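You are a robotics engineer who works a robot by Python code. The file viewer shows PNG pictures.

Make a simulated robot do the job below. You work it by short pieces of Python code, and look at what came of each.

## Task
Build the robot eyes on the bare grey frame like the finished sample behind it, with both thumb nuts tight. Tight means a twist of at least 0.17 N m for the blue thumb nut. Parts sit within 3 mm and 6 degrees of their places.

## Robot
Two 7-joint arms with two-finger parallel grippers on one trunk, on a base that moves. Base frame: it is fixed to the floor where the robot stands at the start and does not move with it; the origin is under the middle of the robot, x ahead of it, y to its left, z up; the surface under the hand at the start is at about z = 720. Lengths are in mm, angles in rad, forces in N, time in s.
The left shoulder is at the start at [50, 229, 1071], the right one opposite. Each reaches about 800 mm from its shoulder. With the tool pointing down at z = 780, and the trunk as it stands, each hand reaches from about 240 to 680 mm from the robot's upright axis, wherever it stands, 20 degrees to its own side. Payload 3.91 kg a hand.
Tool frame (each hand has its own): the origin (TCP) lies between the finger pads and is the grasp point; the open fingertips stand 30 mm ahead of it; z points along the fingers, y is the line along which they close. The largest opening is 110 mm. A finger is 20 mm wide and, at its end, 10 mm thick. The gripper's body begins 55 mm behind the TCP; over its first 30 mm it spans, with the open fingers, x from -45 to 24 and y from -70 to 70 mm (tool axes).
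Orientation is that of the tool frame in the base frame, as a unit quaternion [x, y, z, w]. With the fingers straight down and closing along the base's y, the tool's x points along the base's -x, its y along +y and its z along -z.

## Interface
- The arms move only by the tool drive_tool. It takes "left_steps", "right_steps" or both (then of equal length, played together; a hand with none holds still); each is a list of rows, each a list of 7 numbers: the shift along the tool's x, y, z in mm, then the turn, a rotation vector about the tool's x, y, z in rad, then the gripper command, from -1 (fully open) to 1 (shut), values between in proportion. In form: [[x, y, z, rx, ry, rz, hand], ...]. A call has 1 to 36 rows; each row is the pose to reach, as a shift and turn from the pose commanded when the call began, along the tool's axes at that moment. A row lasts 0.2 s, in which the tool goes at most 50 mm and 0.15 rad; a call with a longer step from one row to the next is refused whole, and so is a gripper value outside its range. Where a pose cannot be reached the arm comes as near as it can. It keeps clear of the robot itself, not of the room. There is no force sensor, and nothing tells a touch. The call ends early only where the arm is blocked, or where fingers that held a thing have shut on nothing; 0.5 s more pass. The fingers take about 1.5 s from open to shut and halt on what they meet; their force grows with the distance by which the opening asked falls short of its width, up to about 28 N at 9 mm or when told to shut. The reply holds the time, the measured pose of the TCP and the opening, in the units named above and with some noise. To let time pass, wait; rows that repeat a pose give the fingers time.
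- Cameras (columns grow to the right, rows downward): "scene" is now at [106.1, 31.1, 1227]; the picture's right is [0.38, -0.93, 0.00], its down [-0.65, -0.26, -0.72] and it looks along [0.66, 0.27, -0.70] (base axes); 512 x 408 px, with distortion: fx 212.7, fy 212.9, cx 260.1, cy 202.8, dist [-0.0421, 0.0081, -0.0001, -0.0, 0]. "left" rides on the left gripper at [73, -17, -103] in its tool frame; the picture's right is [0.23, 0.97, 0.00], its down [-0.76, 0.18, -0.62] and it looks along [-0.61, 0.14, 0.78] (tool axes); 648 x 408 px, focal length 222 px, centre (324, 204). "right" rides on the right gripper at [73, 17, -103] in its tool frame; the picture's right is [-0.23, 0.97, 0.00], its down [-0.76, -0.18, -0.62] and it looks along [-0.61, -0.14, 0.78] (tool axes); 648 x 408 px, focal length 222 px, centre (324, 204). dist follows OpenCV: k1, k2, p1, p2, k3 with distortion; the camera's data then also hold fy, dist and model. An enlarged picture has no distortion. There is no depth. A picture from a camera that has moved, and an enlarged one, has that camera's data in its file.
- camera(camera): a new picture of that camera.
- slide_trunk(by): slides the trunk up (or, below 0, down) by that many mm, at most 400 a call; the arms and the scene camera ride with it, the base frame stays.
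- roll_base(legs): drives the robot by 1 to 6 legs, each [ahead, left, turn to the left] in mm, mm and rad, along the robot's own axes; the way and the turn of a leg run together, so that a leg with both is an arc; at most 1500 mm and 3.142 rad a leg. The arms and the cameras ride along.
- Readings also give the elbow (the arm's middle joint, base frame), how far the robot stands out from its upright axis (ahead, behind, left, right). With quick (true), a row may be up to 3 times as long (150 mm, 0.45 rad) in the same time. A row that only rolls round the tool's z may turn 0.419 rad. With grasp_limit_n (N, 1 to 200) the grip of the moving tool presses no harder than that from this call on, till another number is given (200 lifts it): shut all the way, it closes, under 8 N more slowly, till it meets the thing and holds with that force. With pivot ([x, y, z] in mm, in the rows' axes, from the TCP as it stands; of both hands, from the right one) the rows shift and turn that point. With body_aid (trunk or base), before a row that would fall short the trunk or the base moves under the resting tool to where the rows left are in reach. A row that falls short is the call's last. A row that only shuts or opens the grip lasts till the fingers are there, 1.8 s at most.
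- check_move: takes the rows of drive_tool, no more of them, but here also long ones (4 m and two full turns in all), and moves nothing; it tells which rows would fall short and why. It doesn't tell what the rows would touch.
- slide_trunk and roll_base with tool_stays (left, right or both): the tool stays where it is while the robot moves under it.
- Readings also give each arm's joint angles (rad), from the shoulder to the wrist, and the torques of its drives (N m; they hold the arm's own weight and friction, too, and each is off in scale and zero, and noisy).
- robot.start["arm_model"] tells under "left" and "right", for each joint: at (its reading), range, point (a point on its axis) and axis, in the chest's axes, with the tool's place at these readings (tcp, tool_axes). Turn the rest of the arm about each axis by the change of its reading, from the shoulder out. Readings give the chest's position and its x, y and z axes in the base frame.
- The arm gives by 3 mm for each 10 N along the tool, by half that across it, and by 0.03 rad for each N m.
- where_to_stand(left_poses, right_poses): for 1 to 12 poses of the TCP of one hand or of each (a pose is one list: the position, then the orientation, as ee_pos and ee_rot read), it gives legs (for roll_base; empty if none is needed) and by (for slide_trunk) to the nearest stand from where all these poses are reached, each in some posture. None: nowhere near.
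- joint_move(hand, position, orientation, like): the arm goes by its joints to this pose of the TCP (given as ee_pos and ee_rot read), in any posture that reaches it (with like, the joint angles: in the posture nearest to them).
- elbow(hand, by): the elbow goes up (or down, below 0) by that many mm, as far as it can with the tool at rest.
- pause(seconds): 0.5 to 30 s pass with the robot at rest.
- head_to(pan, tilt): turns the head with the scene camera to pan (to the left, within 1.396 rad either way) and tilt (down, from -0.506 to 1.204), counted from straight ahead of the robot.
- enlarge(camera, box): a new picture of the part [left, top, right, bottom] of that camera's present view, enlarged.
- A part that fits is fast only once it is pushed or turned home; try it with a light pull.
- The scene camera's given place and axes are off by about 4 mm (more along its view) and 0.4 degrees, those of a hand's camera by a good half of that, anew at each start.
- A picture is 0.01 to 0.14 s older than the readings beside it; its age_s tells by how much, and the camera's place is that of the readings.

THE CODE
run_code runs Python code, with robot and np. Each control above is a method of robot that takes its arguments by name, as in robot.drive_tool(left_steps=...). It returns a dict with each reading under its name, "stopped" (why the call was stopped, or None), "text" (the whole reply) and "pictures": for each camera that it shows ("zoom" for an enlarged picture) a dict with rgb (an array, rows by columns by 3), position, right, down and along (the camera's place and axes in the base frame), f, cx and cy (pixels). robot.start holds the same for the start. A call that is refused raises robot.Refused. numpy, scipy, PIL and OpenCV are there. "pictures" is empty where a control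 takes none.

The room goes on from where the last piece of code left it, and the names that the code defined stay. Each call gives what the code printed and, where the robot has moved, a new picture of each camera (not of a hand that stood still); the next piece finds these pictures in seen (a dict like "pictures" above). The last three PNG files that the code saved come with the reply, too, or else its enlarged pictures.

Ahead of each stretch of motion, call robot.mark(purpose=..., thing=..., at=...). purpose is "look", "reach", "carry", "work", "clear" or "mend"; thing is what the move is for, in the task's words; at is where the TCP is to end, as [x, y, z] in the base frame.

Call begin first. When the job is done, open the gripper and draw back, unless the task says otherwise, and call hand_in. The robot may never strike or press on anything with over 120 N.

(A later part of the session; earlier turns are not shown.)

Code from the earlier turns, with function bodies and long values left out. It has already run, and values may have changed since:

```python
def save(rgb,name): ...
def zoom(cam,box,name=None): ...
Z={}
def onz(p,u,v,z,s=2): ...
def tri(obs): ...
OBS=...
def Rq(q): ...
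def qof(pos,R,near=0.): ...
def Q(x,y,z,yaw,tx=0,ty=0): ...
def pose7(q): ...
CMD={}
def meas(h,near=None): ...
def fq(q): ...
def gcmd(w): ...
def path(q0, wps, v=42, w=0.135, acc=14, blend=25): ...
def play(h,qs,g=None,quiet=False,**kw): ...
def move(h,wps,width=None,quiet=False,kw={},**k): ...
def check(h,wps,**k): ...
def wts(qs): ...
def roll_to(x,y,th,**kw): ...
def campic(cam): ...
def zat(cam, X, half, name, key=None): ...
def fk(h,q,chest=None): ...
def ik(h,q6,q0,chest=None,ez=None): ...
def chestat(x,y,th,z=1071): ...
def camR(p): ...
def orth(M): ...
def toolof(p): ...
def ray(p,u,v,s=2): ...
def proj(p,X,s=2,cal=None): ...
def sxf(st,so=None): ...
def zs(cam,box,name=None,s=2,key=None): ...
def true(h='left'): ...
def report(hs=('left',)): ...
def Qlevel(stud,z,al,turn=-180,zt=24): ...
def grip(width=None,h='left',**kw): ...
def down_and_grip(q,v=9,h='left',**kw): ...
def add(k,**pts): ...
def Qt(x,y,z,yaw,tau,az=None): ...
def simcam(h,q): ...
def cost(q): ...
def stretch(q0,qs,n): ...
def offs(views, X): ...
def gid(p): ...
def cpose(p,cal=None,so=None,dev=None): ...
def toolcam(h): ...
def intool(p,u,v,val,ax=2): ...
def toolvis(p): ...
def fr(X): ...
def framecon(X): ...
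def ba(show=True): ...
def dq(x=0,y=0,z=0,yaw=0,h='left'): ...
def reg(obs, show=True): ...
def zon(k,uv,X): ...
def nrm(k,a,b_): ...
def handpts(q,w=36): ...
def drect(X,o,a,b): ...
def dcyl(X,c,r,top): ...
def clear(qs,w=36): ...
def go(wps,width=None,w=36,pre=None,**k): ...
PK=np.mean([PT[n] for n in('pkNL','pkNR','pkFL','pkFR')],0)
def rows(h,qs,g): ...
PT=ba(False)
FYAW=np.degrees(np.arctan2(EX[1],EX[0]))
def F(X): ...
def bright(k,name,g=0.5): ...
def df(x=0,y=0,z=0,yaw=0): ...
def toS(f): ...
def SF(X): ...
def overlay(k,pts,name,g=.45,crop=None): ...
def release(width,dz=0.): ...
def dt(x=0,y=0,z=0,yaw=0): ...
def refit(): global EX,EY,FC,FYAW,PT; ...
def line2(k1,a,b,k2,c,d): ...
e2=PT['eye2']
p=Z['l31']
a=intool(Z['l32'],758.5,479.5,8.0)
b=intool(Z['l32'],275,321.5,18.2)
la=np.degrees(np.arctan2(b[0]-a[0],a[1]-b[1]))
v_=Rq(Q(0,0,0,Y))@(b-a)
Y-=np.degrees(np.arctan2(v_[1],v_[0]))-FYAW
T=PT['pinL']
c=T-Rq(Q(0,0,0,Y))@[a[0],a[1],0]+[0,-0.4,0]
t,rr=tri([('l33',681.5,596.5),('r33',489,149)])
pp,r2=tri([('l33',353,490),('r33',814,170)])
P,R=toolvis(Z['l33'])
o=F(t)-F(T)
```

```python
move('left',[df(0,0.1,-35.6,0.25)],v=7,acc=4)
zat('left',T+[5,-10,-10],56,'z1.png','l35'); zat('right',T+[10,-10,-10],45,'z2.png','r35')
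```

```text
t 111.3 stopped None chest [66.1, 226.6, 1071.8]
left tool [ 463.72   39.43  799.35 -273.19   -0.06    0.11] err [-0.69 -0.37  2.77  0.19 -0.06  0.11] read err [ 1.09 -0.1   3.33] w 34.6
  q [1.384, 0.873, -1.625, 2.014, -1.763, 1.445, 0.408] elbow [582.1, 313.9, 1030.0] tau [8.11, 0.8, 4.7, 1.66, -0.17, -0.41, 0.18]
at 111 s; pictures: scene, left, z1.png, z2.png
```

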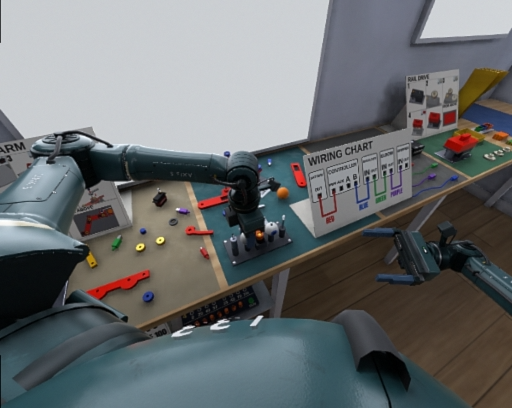

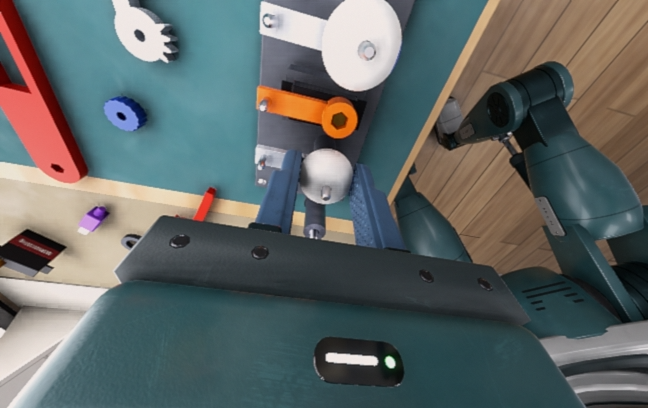

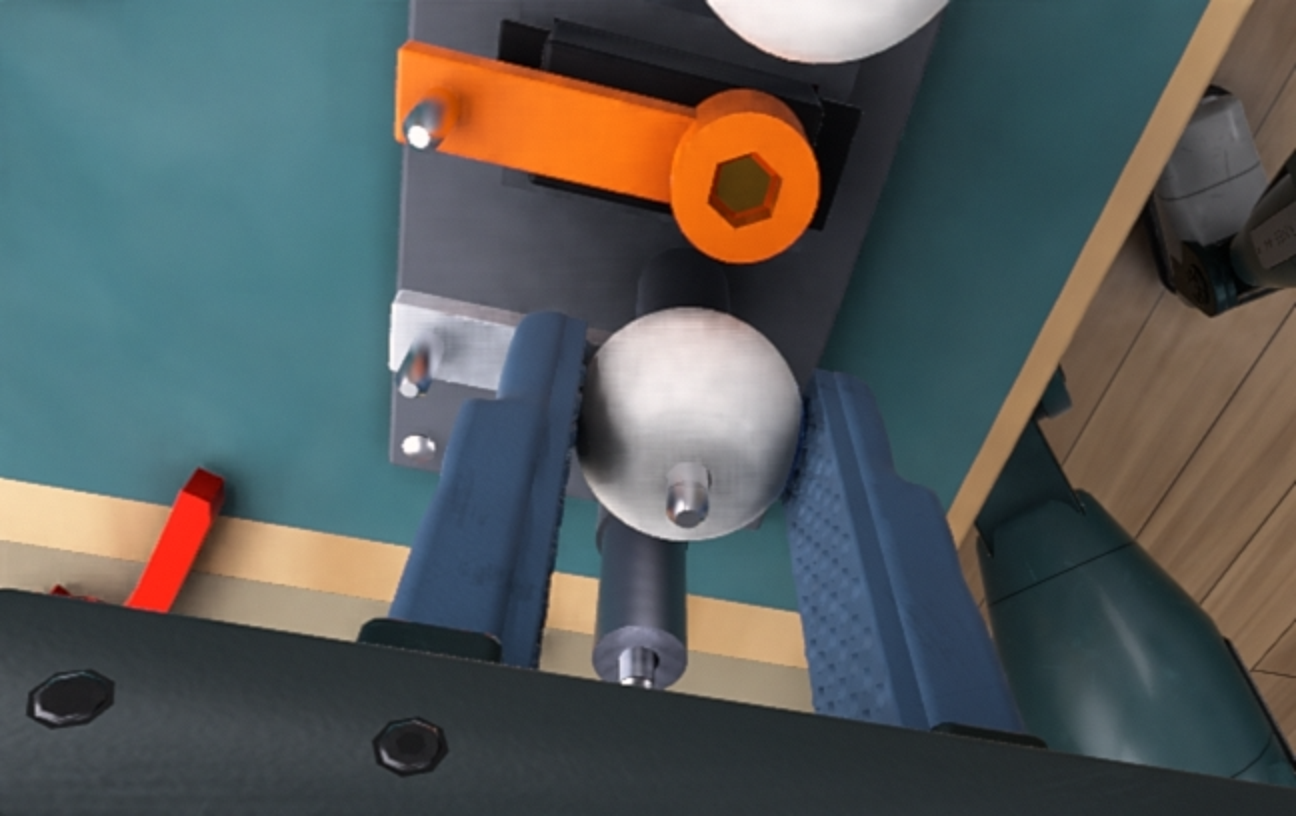

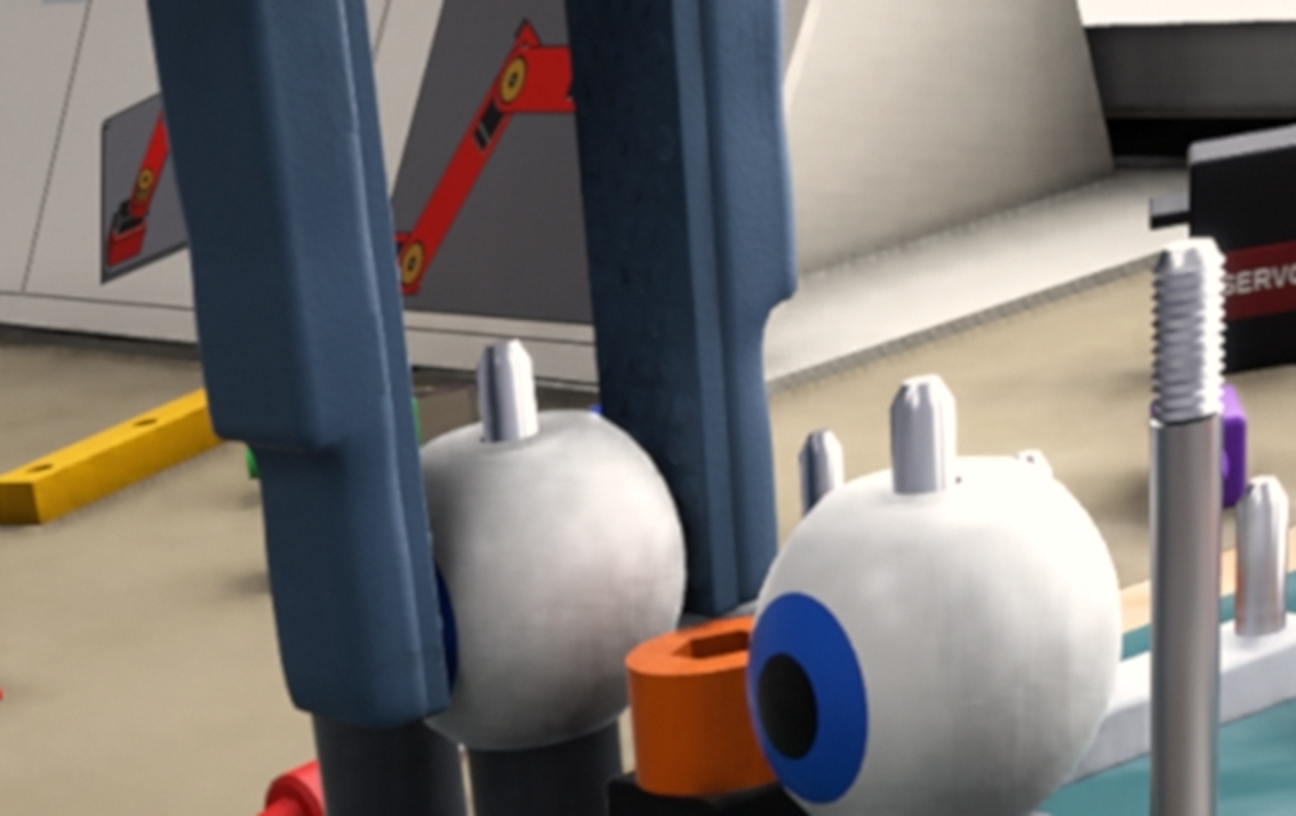

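```python
reg({'l35':dict(hub=(745,189),hpin=(418,135),pinL=(686,514))}); reg({'r35':dict(studR=(1190,242),pinR=(922,379),pinL=(503,343))})
pp=F(tri([('l35',408,389),('r35',820,433)])[0]); print('lever pin',pp)
assert abs(pp[1]-36)<1.5 and abs(pp[2]-781.1)<0.8
dy=np.degrees((35.95-pp[1])/42)
lc=PT['linkH2']; la=np.degrees(np.arctan2(*(PT['linkH3']-PT['linkH1'])[1::-1])); print(lc,la); Y3=la-360
robot.mark(purpose='clear',thing='eye',at=[464,40,860]); play('left',[dq(0,0,1,dy)]*2,[1.,gcmd(46)],quiet=True)
robot.mark(purpose='reach',thing='yellow link',at=[float(lc[0]),float(lc[1]),751])
go([dq(0,0,66),Q(lc[0]-25,lc[1]-50,845,Y3+6),Q(lc[0],lc[1],803,Y3),Q(lc[0],lc[1],773,Y3)],width=26,pre=7,v=[16,42,28,10],w=46,acc=9,blend=16)
zat('left',lc,50,'z1.png','l36'); zat('scene',PK+[5,0,20],62,'z2.png','s36'); zat('right',PK+[10,0,30],45,'z3.png','r36')
```

```text
reg ['l35'] [ 0.13  0.42  0.21  0.14  0.14 -0.41] res [-0.5  0.2  0.9 -0.8 -0.5  0.8]
reg ['r35'] [ 0.67 -0.32  0.43  0.36 -0.26 -0.5 ] res [-0.3  0.1  0.4  0.1 -0.  -0.3]
lever pin [ 41.76  36.36 781.1 ]
[651.73 439.88 728.53] 17.408318670567756
clear: poster 52 chart 93 studs 19 jig 45 sample 188 minz 743
21 every row is in reach
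t 116.4 stopped None chest [66.4, 226.2, 1066.4]
left tool [ 649.76  439.6   772.91 -342.76   -0.1     0.38] err [-1.97 -0.27 -0.09 -0.17 -0.1   0.38] read err [-0.33 -0.48  0.3 ] w 25.6
  q [1.403, 1.998, -1.813, 1.822, -1.597, 1.175, -2.143] elbow [429.2, 601.8, 1080.9] tau [0.06, 2.58, 5.34, 0.92, -0.07, -0.1, 0.17]
at 116 s; pictures: scene, left, z1.png, z2.png, z3.png
```

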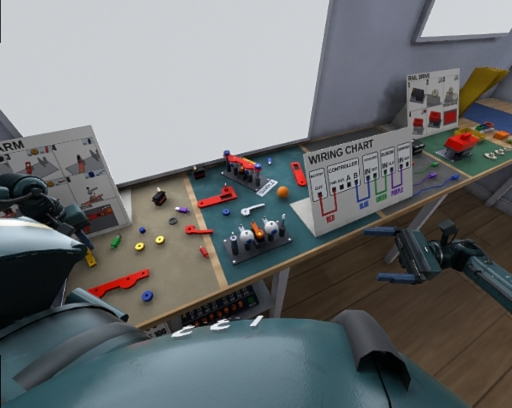

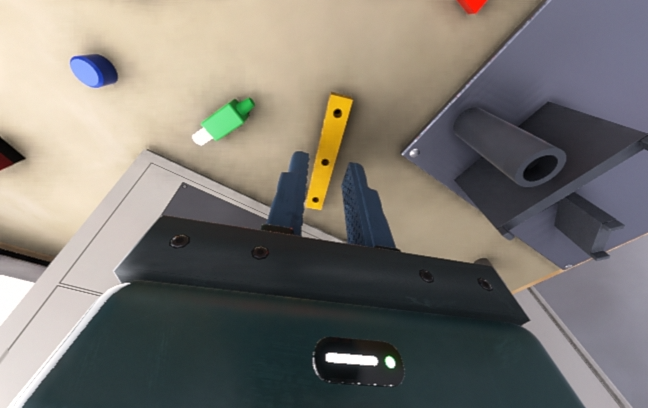

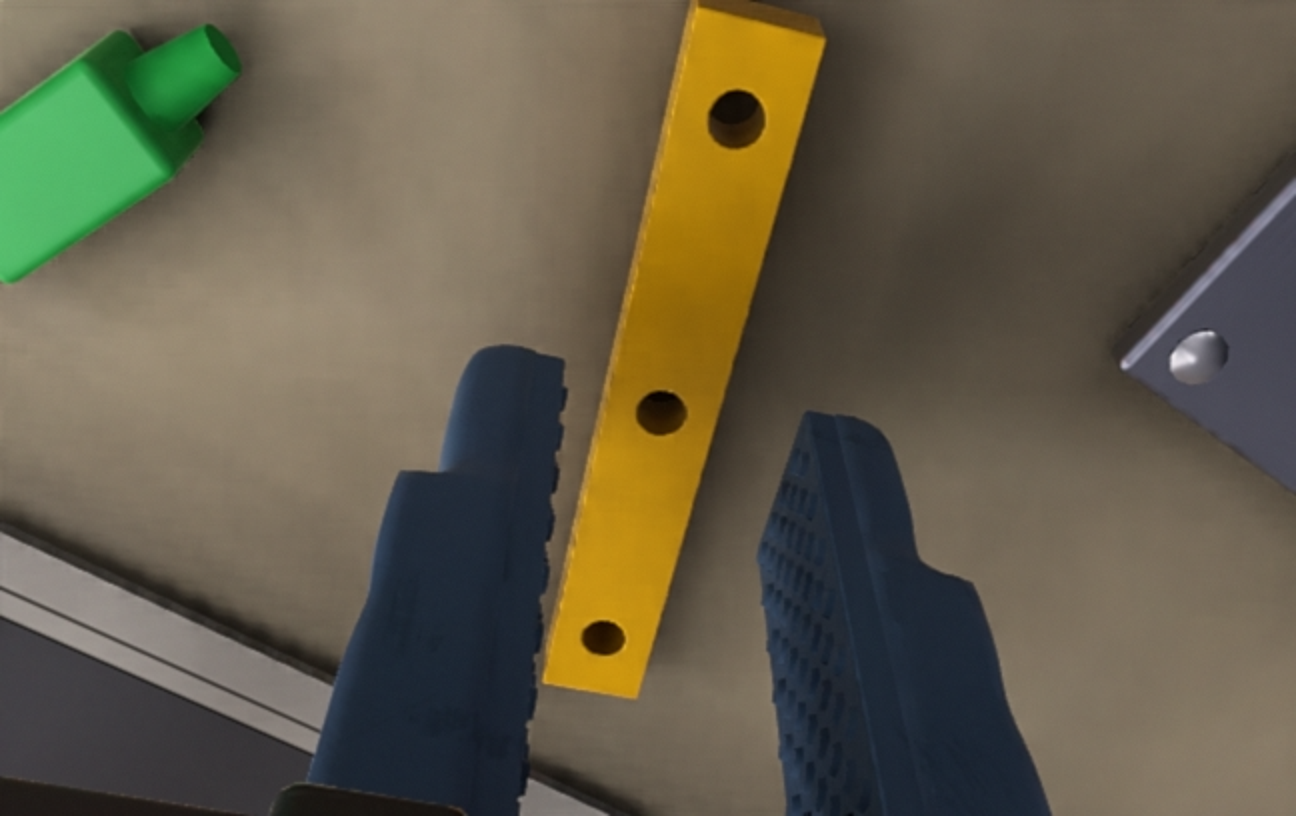

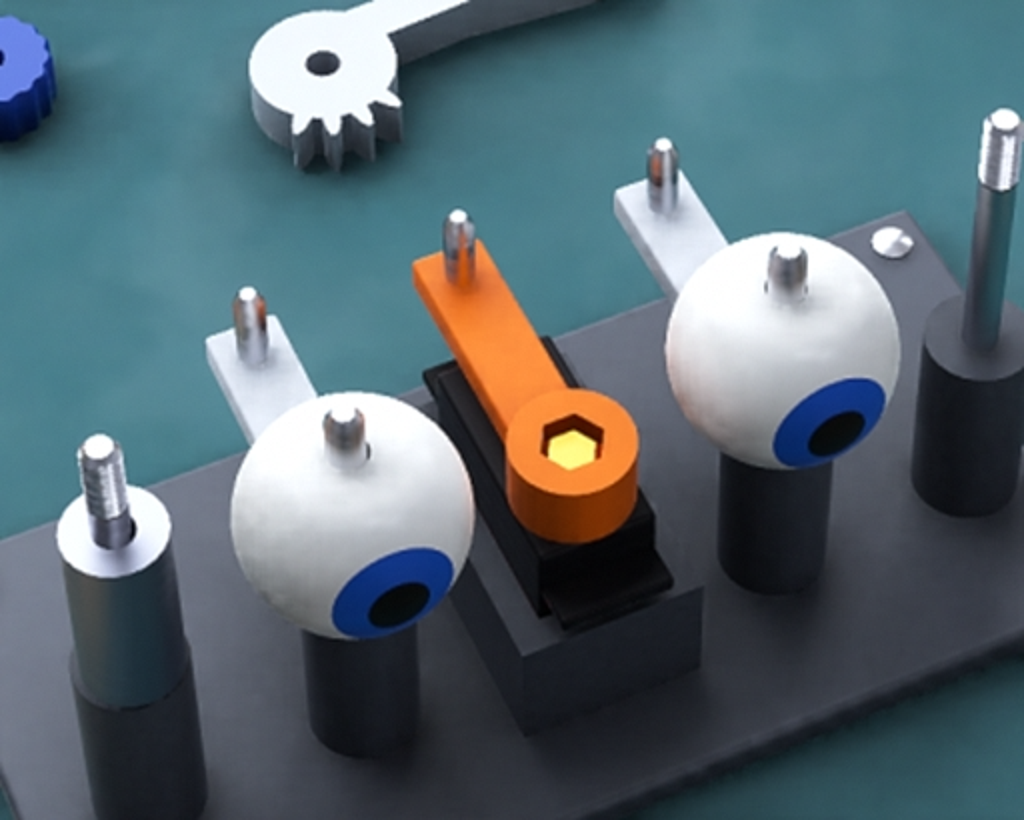

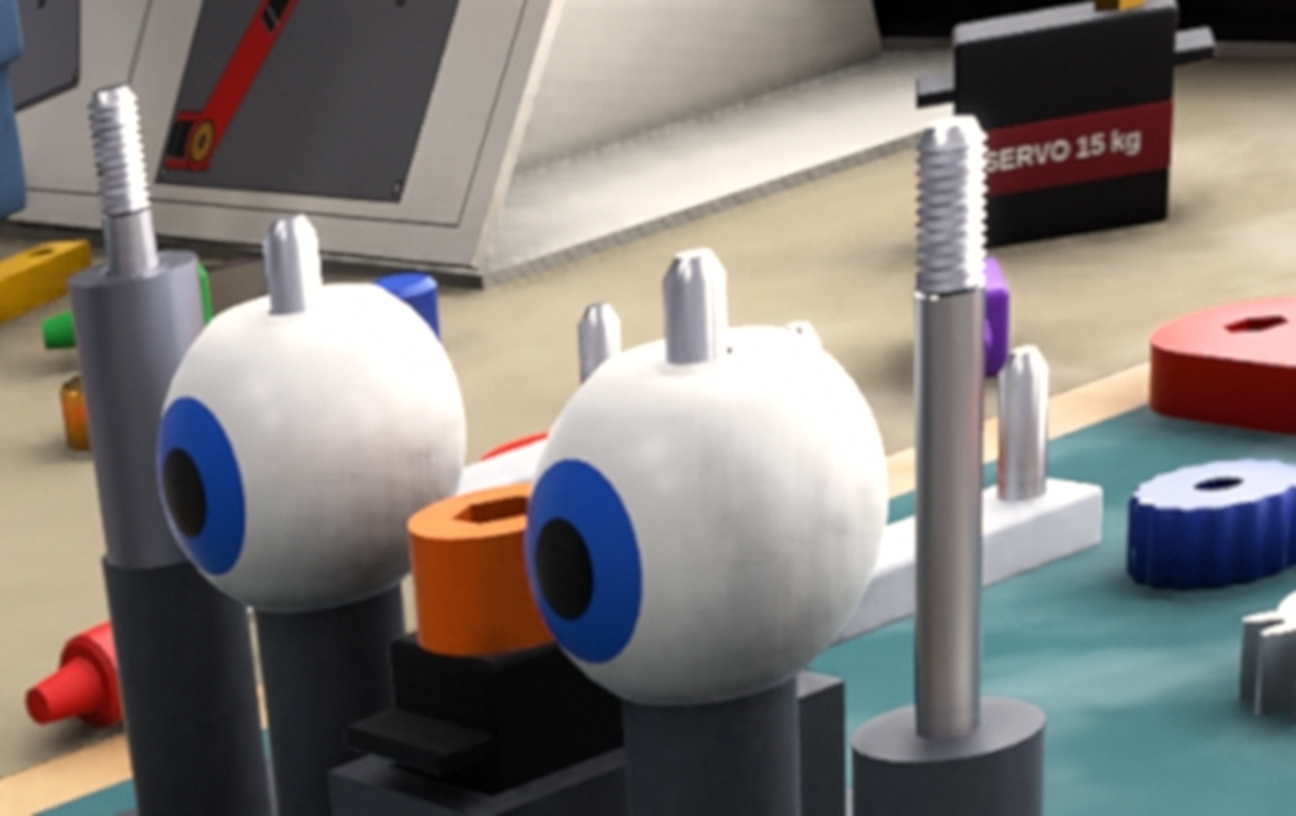

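```python
reg({'s36':dict(studR=(1004,119),studL=(99,447),pinL=(343,414),pinR=(788,252),wgear=(323,63))}); reg({'r36':dict(studR=(951,120),pinR=(693,252),pinL=(289,218),studL=(111,89))})
PT['lpL']=tri([('s36',248,294),('r36',596,305)])[0]; PT['lpR']=tri([('s36',663,144),('r36',1025,349)])[0]; PT['lpM']=tri([('s36',458,216),('r36',798,324)])[0]
print([F(PT[n]) for n in('lpL','lpM','lpR')])
from scipy.optimize import brentq
def fitz(p,a,b,L): return brentq(lambda z:np.linalg.norm(intool(p,*a,z)-intool(p,*b,z))-L,0,150)
p=Z['l36']; H=[(736.5,119),(661.5,413),(603.5,638)]; zt=fitz(p,H[0],H[2],72); A=np.array([intool(p,*h,zt) for h in H]); print(zt,A,'hole',np.linalg.norm(intool(p,708,119,zt)-intool(p,765.5,119,zt)),'width',np.linalg.norm(intool(p,697,8,zt)-intool(p,826,40,zt)))
a=A[1]; assert np.hypot(a[0],a[1])<3 and abs(zt-45)<2
robot.mark(purpose='reach',thing='yellow link',at=[float(lc[0]),float(lc[1]),751])
down_and_grip(dt(a[0]*.5,a[1]*.6,-((zt+45)/2-23.6)),v=8)
zat('left',lc+[-4,0,0],46,'z1.png','l37'); zat('right',lc,50,'z2.png','r37')
```

```text
reg ['s36'] [0.06 0.05 0.24 0.23 0.08 0.01] res [ 0.6  1.1 -0.4 -0.2 -0.1 -0.7  0.4 -1.1 -0.5  0.9]
reg ['r36'] [ 0.49 -0.8   0.43  0.52 -0.23 -0.34] res [ 0.   0.   0.4  0.4 -0.2 -0.2 -0.1 -0.2]
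[array([ 41.57,  35.58, 781.24]), array([ 42.38,  -0.16, 781.25]), array([ 42.4 , -36.04, 781.21])]
44.57387697818187 [[ 33.95  -0.34  44.57]
 [ -2.02  -0.11  44.57]
 [-38.05   0.04  44.57]] hole 6.164467462093069 width 13.75710135060027
t 118.3 stopped None chest [66.4, 226.2, 1066.4]
left tool [ 653.05  438.43  752.36 -342.81   -0.16    0.29] err [ 0.34 -1.69  0.55 -0.22 -0.16  0.29] read err [ 1.48 -0.52 -0.31] w 13.5
  q [1.389, 1.962, -1.871, 1.787, -1.599, 1.1, -2.142] elbow [434.8, 598.9, 1081.2] tau [0.75, 3.02, 5.55, 0.91, -0.04, -0.12, 0.14]
at 118 s; pictures: scene, left, z1.png, z2.png
```

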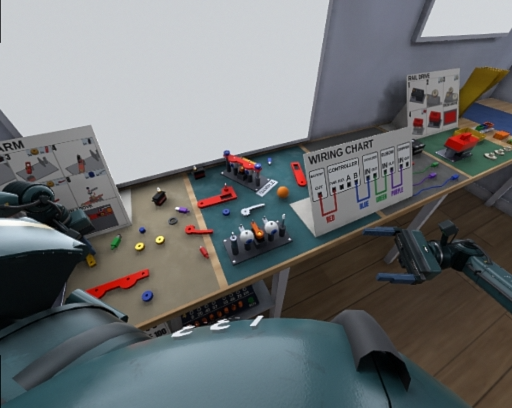

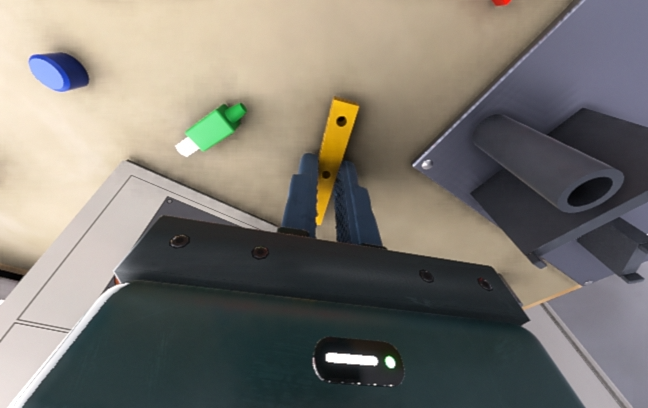

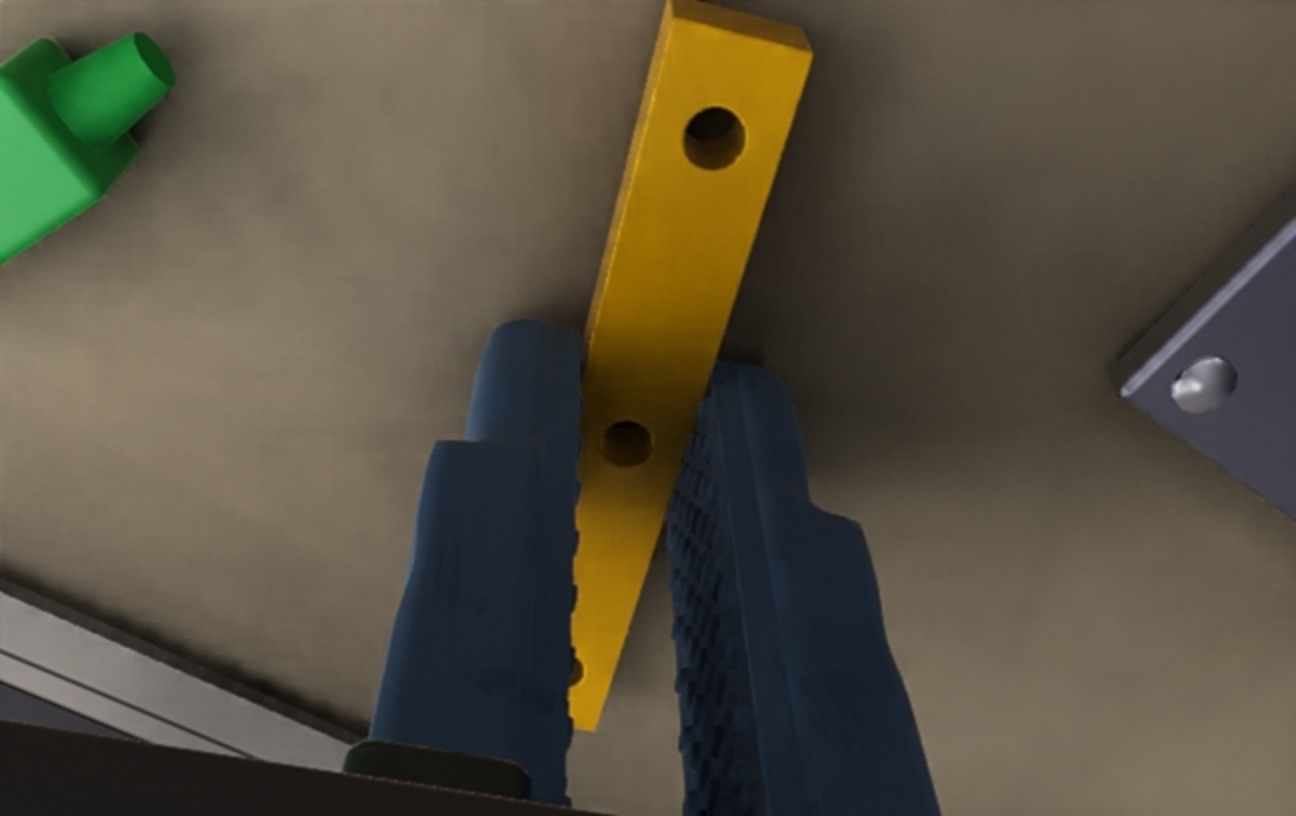

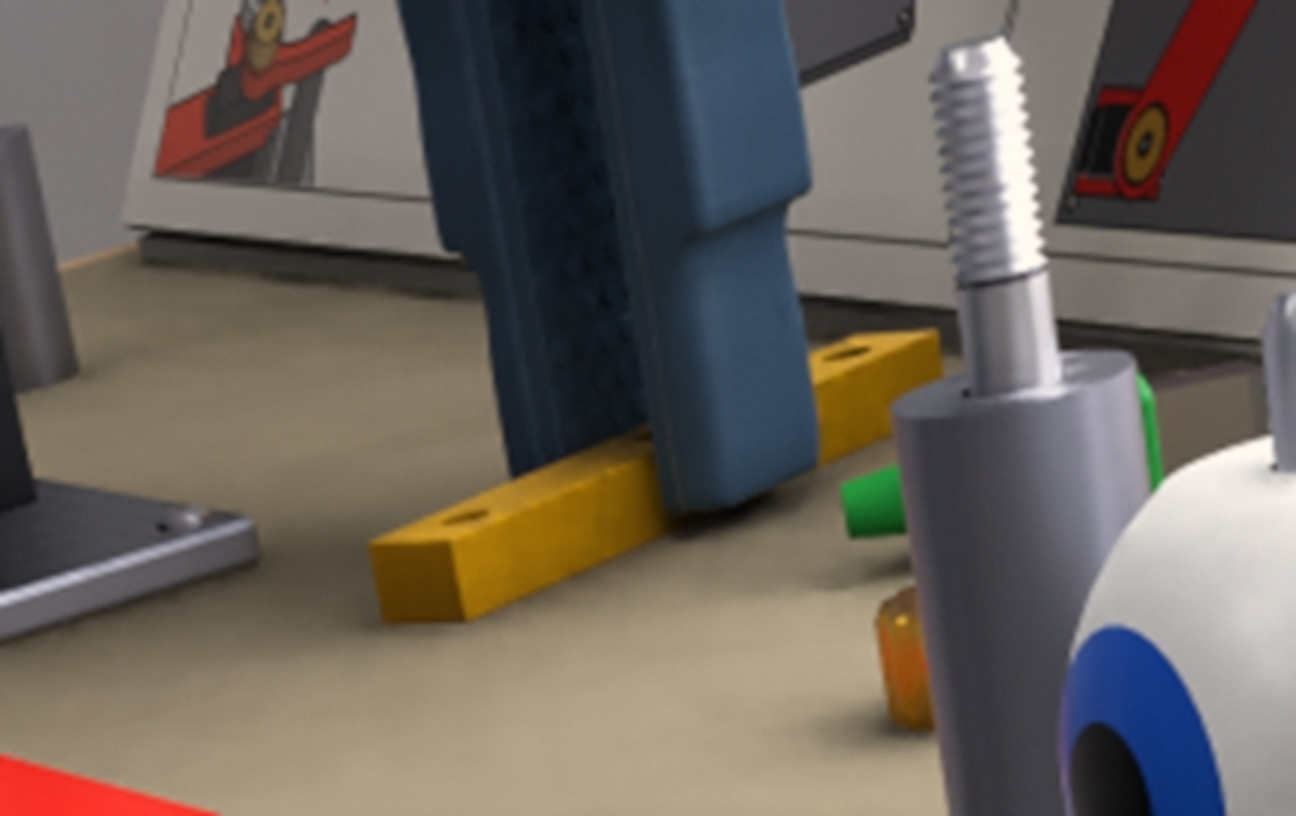

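```python
p=Z['l37']; zt=fitz(p,(714.5,138),(627,443.5),36); a=intool(p,627,443.5,24); b=intool(p,714.5,138,24); print(zt,a,b)
T=(PT['lpL']+2*PT['lpM']+PT['lpR'])/4; Y=FYAW+90-360+0.5
c=T-Rq(Q(0,0,0,Y))@[a[0],a[1],0]+[0,-0.2,0]
robot.mark(purpose='carry',thing='yellow link',at=[float(c[0]),float(c[1]),799])
go([dq(0,0,50),Q(c[0]+45,c[1]+90,852,Y-10),Q(c[0],c[1],845,Y),Q(c[0],c[1],818,Y)],v=[18,42,26,6],w=14,acc=9,blend=18)
zat('left',T+[0,-8,5],56,'z1.png','l38'); zat('right',T+[0,-10,8],40,'z2.png','r38'); zat('scene',T+[0,0,5],50,'z3.png','s38')
```

```text
23.673620771603357 [-0.13  0.01 24.  ] [35.96  0.3  24.  ]
clear: poster 53 chart 52 studs 32 jig 33 sample 141 minz 729
21 every row is in reach
t 123.2 stopped None chest [66.5, 224.7, 1069.9]
left tool [ 502.94    2.4   820.16 -272.81   -0.42   -0.01] err [-1.62  0.49  2.16  0.03 -0.42 -0.01] read err [1.55 0.09 2.7 ] w 13.5
  q [1.482, 0.806, -1.648, 1.813, -1.665, 1.445, 0.274] elbow [581.5, 293.1, 1048.9] tau [11.15, 1.12, 6.5, 1.16, 0.07, -0.21, 0.07]
at 123 s; pictures: scene, left, z1.png, z2.png, z3.png
```

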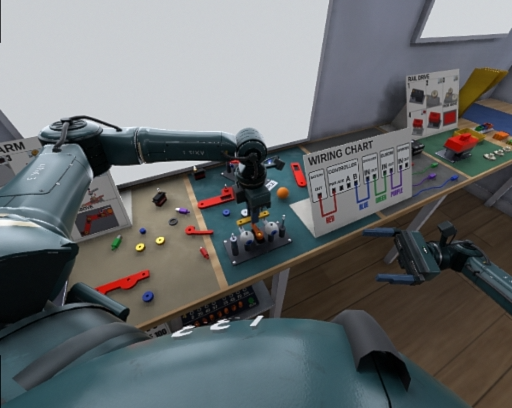

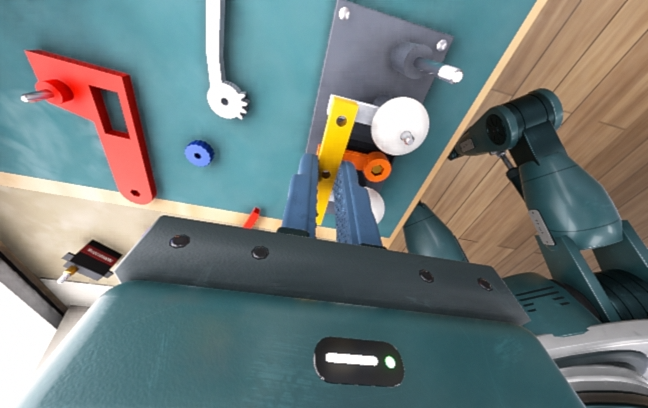

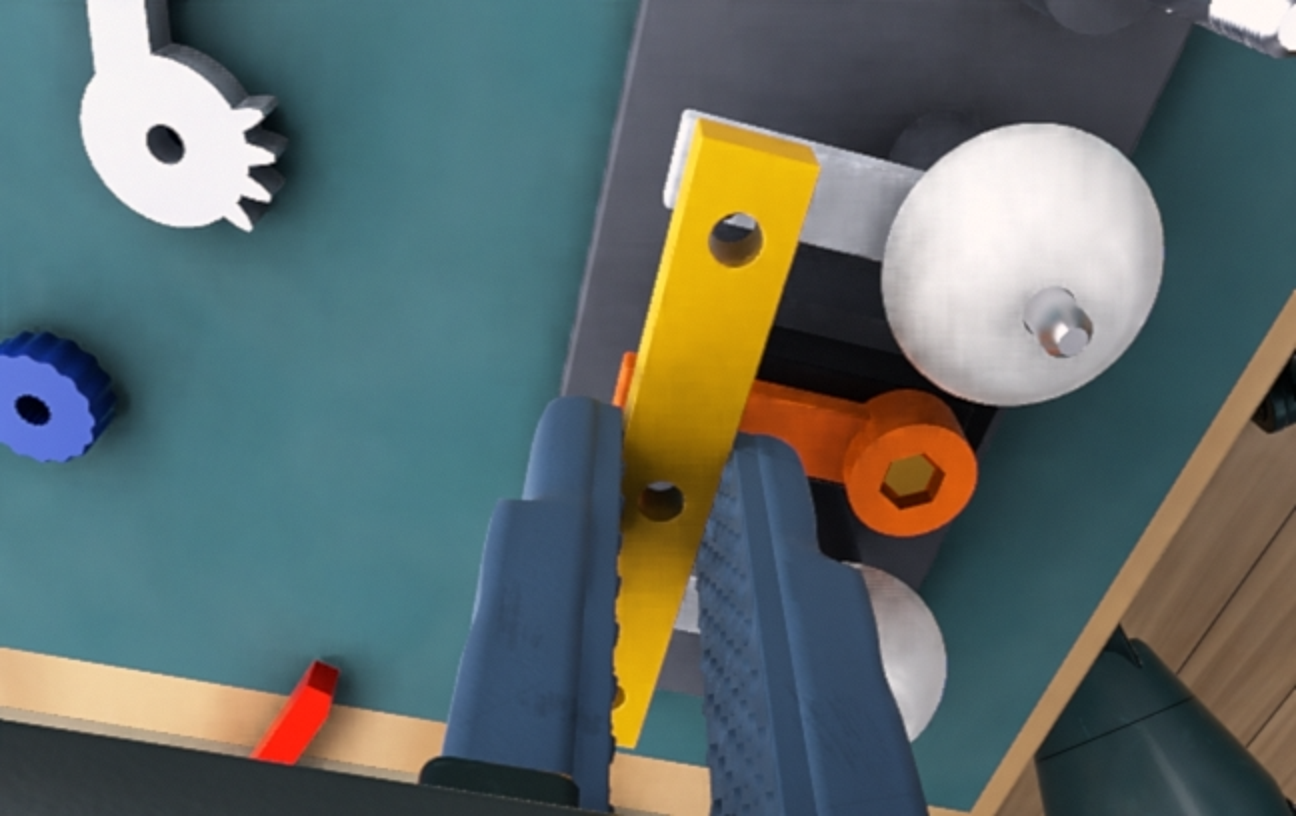

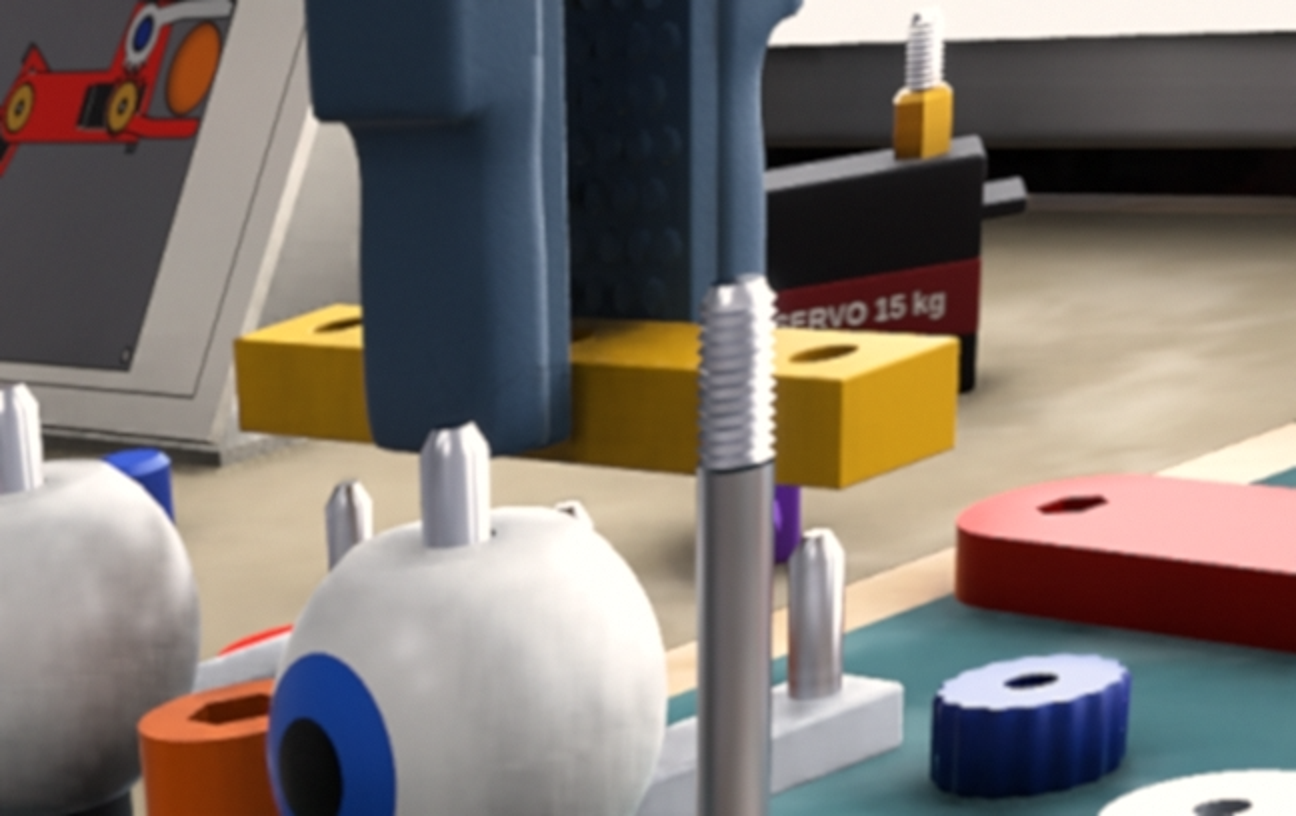

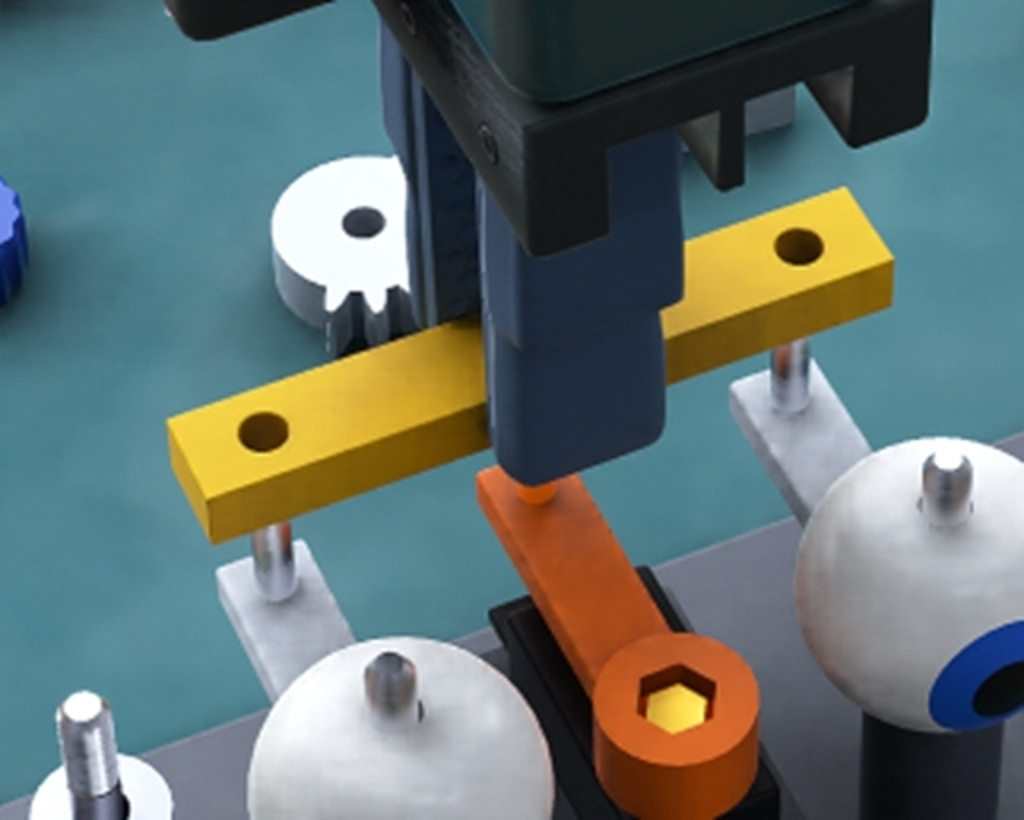

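```python
reg({'l38':dict(hub=(912,481),pinR=(1072,341),wgear=(165,144),nutR=(33,409))}); reg({'r38':dict(studR=(736,280),pinR=(454,426),lpL=(347,483),lpR=(819,532))}); reg({'s38':dict(studL=(84,705),pinR=(948,461),hub=(677,696),wgear=(364,222))})
hR,r1=tri([('l38',735.5,239),('r38',825,353),('s38',799,246)]); hL,r2=tri([('r38',341,325),('s38',263,432)])
oR=F(hR)-F(PT['lpR']); oL=F(hL)-F(PT['lpL']); oM=F((hR+hL)/2)-F(PT['lpM']); print(oL,oM,oR,r1,r2)
P,R=toolvis(Z['l38']); print('tool-cmd',fq(qof(P,R,CMD['left'][3])-CMD['left']))
o=(oR+oL+oM)/3
if max(np.hypot(*x[:2]) for x in(oR,oL,oM))<1.6:
    move('left',[df(-.5*o[0],-.5*o[1],-2.5),df(-.5*o[0],-.5*o[1],-(o[2]-9)-4.5)],v=[3,3],acc=3,blend=1)
    zat('left',T+[0,-8,5],56,'z1.png','l39'); zat('right',T+[0,-10,4],40,'z2.png','r39'); zat('scene',T+[0,0,5],50,'z3.png','s39')
```

```text
reg ['l38'] [ 0.8  -0.44 -0.16  0.75 -0.61  1.24] res [ 0.2  0.2 -0.2 -1.3  0.   0.4 -0.1  1. ]
reg ['r38'] [ 0.54 -0.75  0.55  0.26 -0.33 -0.11] res [ 0.6  0.1 -0.3  0.1 -0.3  0.   0.1 -0.3]
reg ['s38'] [-0.22  0.34  0.16  0.07  0.1   0.2 ] res [ 0.  -0.   0.2 -1.9 -0.2  2.1 -0.1 -0.2]
[ 0.28 -0.08 14.99] [-0.56 -0.45 14.99] [-0.6  -0.69 15.03] [0.17 0.19 0.09] [0.06 0.06]
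tool-cmd [-0.84  0.12  2.05  0.1  -0.37 -0.04]
t 124.4 stopped None chest [66.5, 224.8, 1069.9]
left tool [ 503.55    3.2   807.44 -272.79   -0.3     0.14] err [-1.16  1.09 -0.06  0.05 -0.3   0.14] read err [0.39 1.5  2.  ] w 13.5
  q [1.461, 0.805, -1.656, 1.808, -1.682, 1.424, 0.272] elbow [578.3, 290.7, 1042.4] tau [11.44, 0.6, 6.17, 1.59, -0.1, -0.18, 0.16]
at 124 s; pictures: scene, left, z1.png, z2.png, z3.png
```

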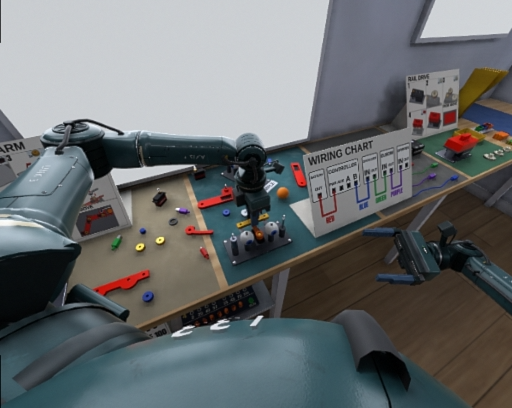

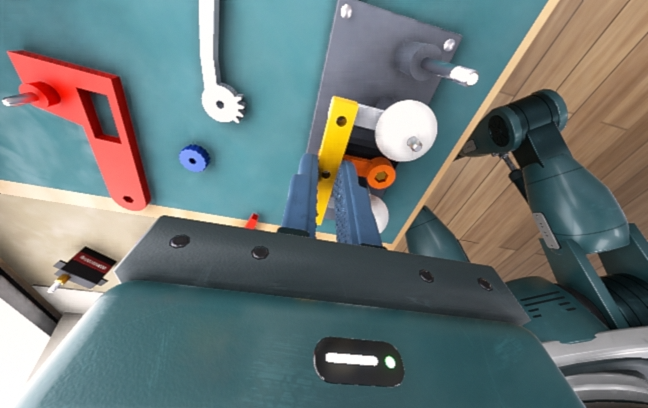

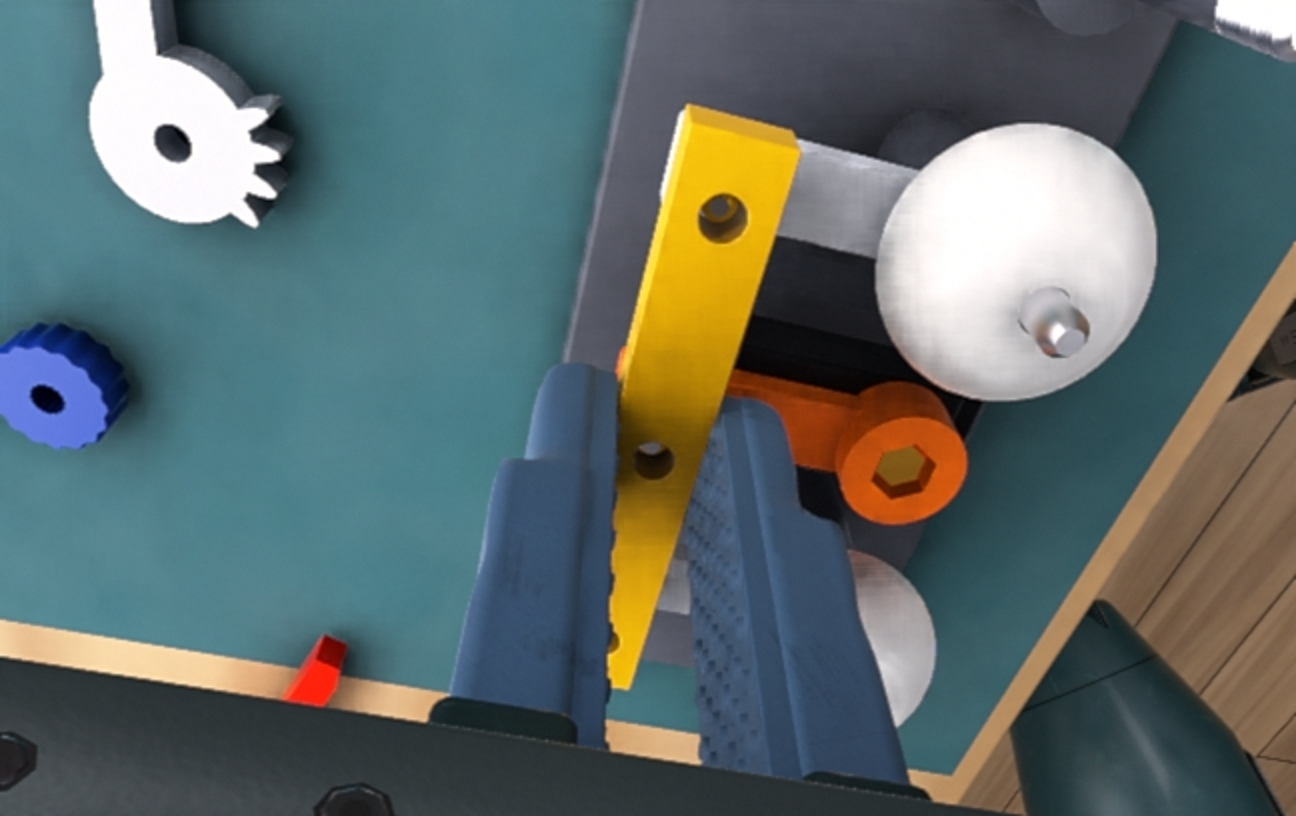

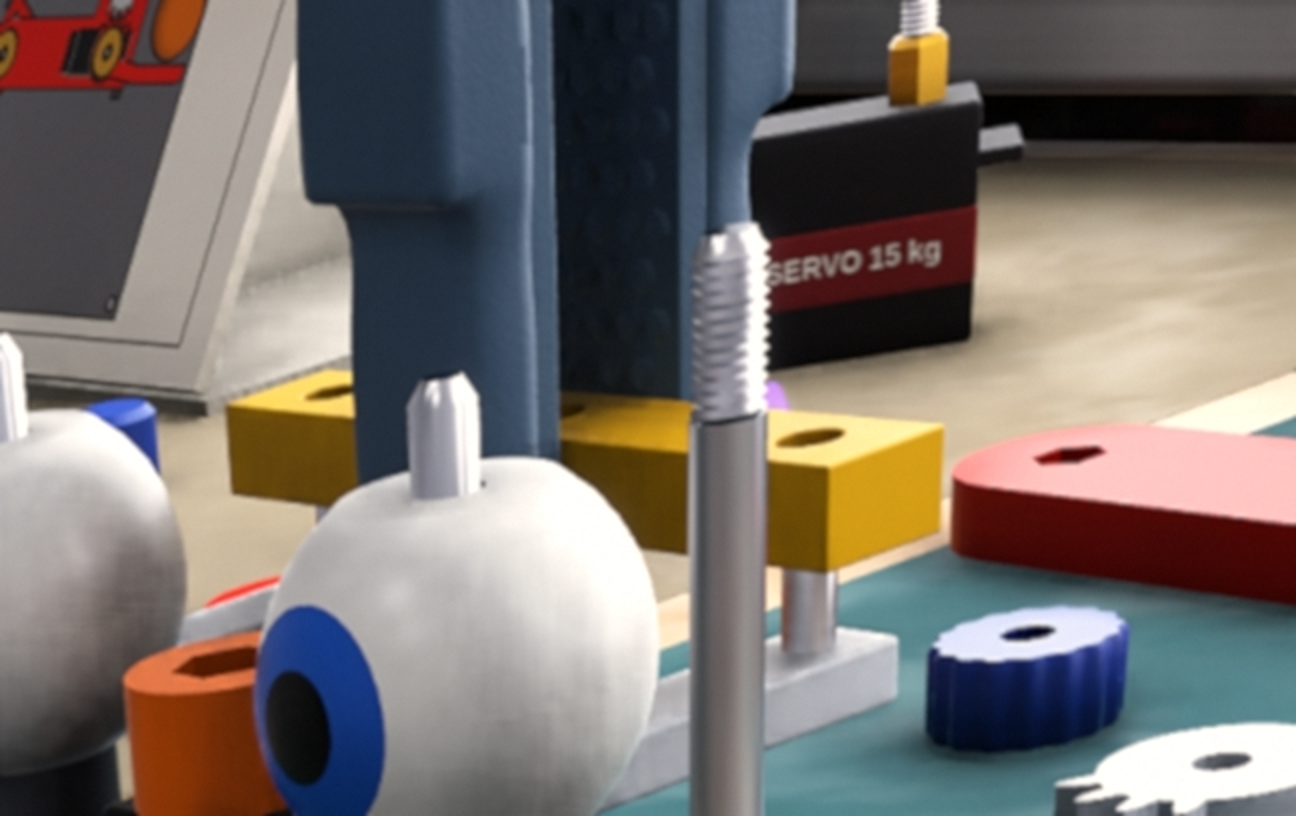

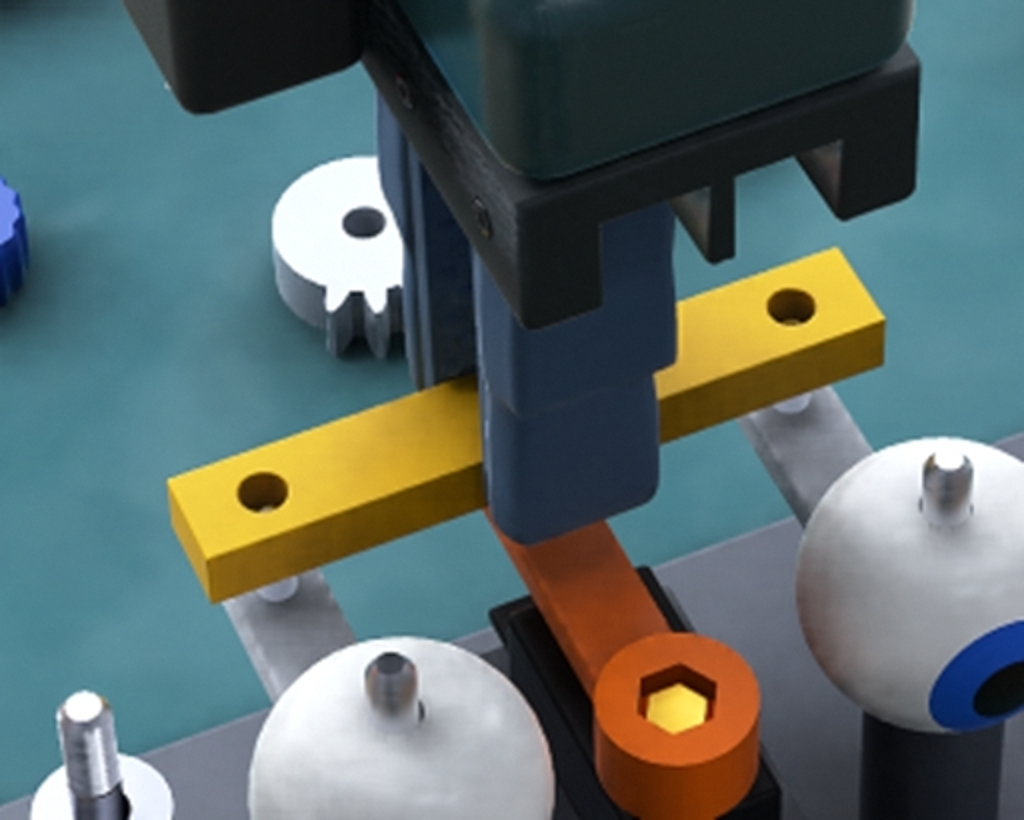

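```python
robot.mark(purpose='carry',thing='yellow link',at=[float(c[0]),float(c[1]),799])
qs=path(CMD['left'],[df(0,0,-9.5)],v=3.5,acc=3); play('left',qs,quiet=True)
robot.mark(purpose='clear',thing='yellow link',at=[float(c[0]),float(c[1]),850]); release(26)
sp=tri(OBS['spL'])[0]; print(sp); Y4=-315
robot.mark(purpose='reach',thing='spacer',at=[float(sp[0]),float(sp[1]),765])
go([dq(0,0,55),Q(sp[0]-25,sp[1]-60,872,Y4+4),Q(sp[0],sp[1],830,Y4),Q(sp[0],sp[1],797,Y4)],width=44,pre=7,v=[16,42,24,9],w=44,acc=9,blend=16)
zat('left',sp+[0,0,-10],45,'z1.png','l40'); zat('scene',PK+[5,0,20],62,'z2.png','s40'); zat('right',PK+[10,0,30],45,'z3.png','r40')
```

```text
[675.26 660.99 752.34]
clear: poster 46 chart 50 studs 22 jig 35 sample 136 minz 767
27 every row is in reach
t 131.8 stopped None chest [67.0, 225.4, 1073.1]
left tool [ 675.99  660.86  795.33 -314.73   -0.13   -0.1 ] err [ 0.73 -0.14 -1.67  0.27 -0.13 -0.1 ] read err [ 2.24 -0.19 -2.4 ] w 44.6
  q [1.676, 2.147, -1.88, 1.197, -1.541, 1.344, -2.417] elbow [385.5, 620.7, 1051.8] tau [-2.84, -0.85, 5.65, 0.93, 0.02, -0.13, 0.13]
at 132 s; pictures: scene, left, z1.png, z2.png, z3.png
```

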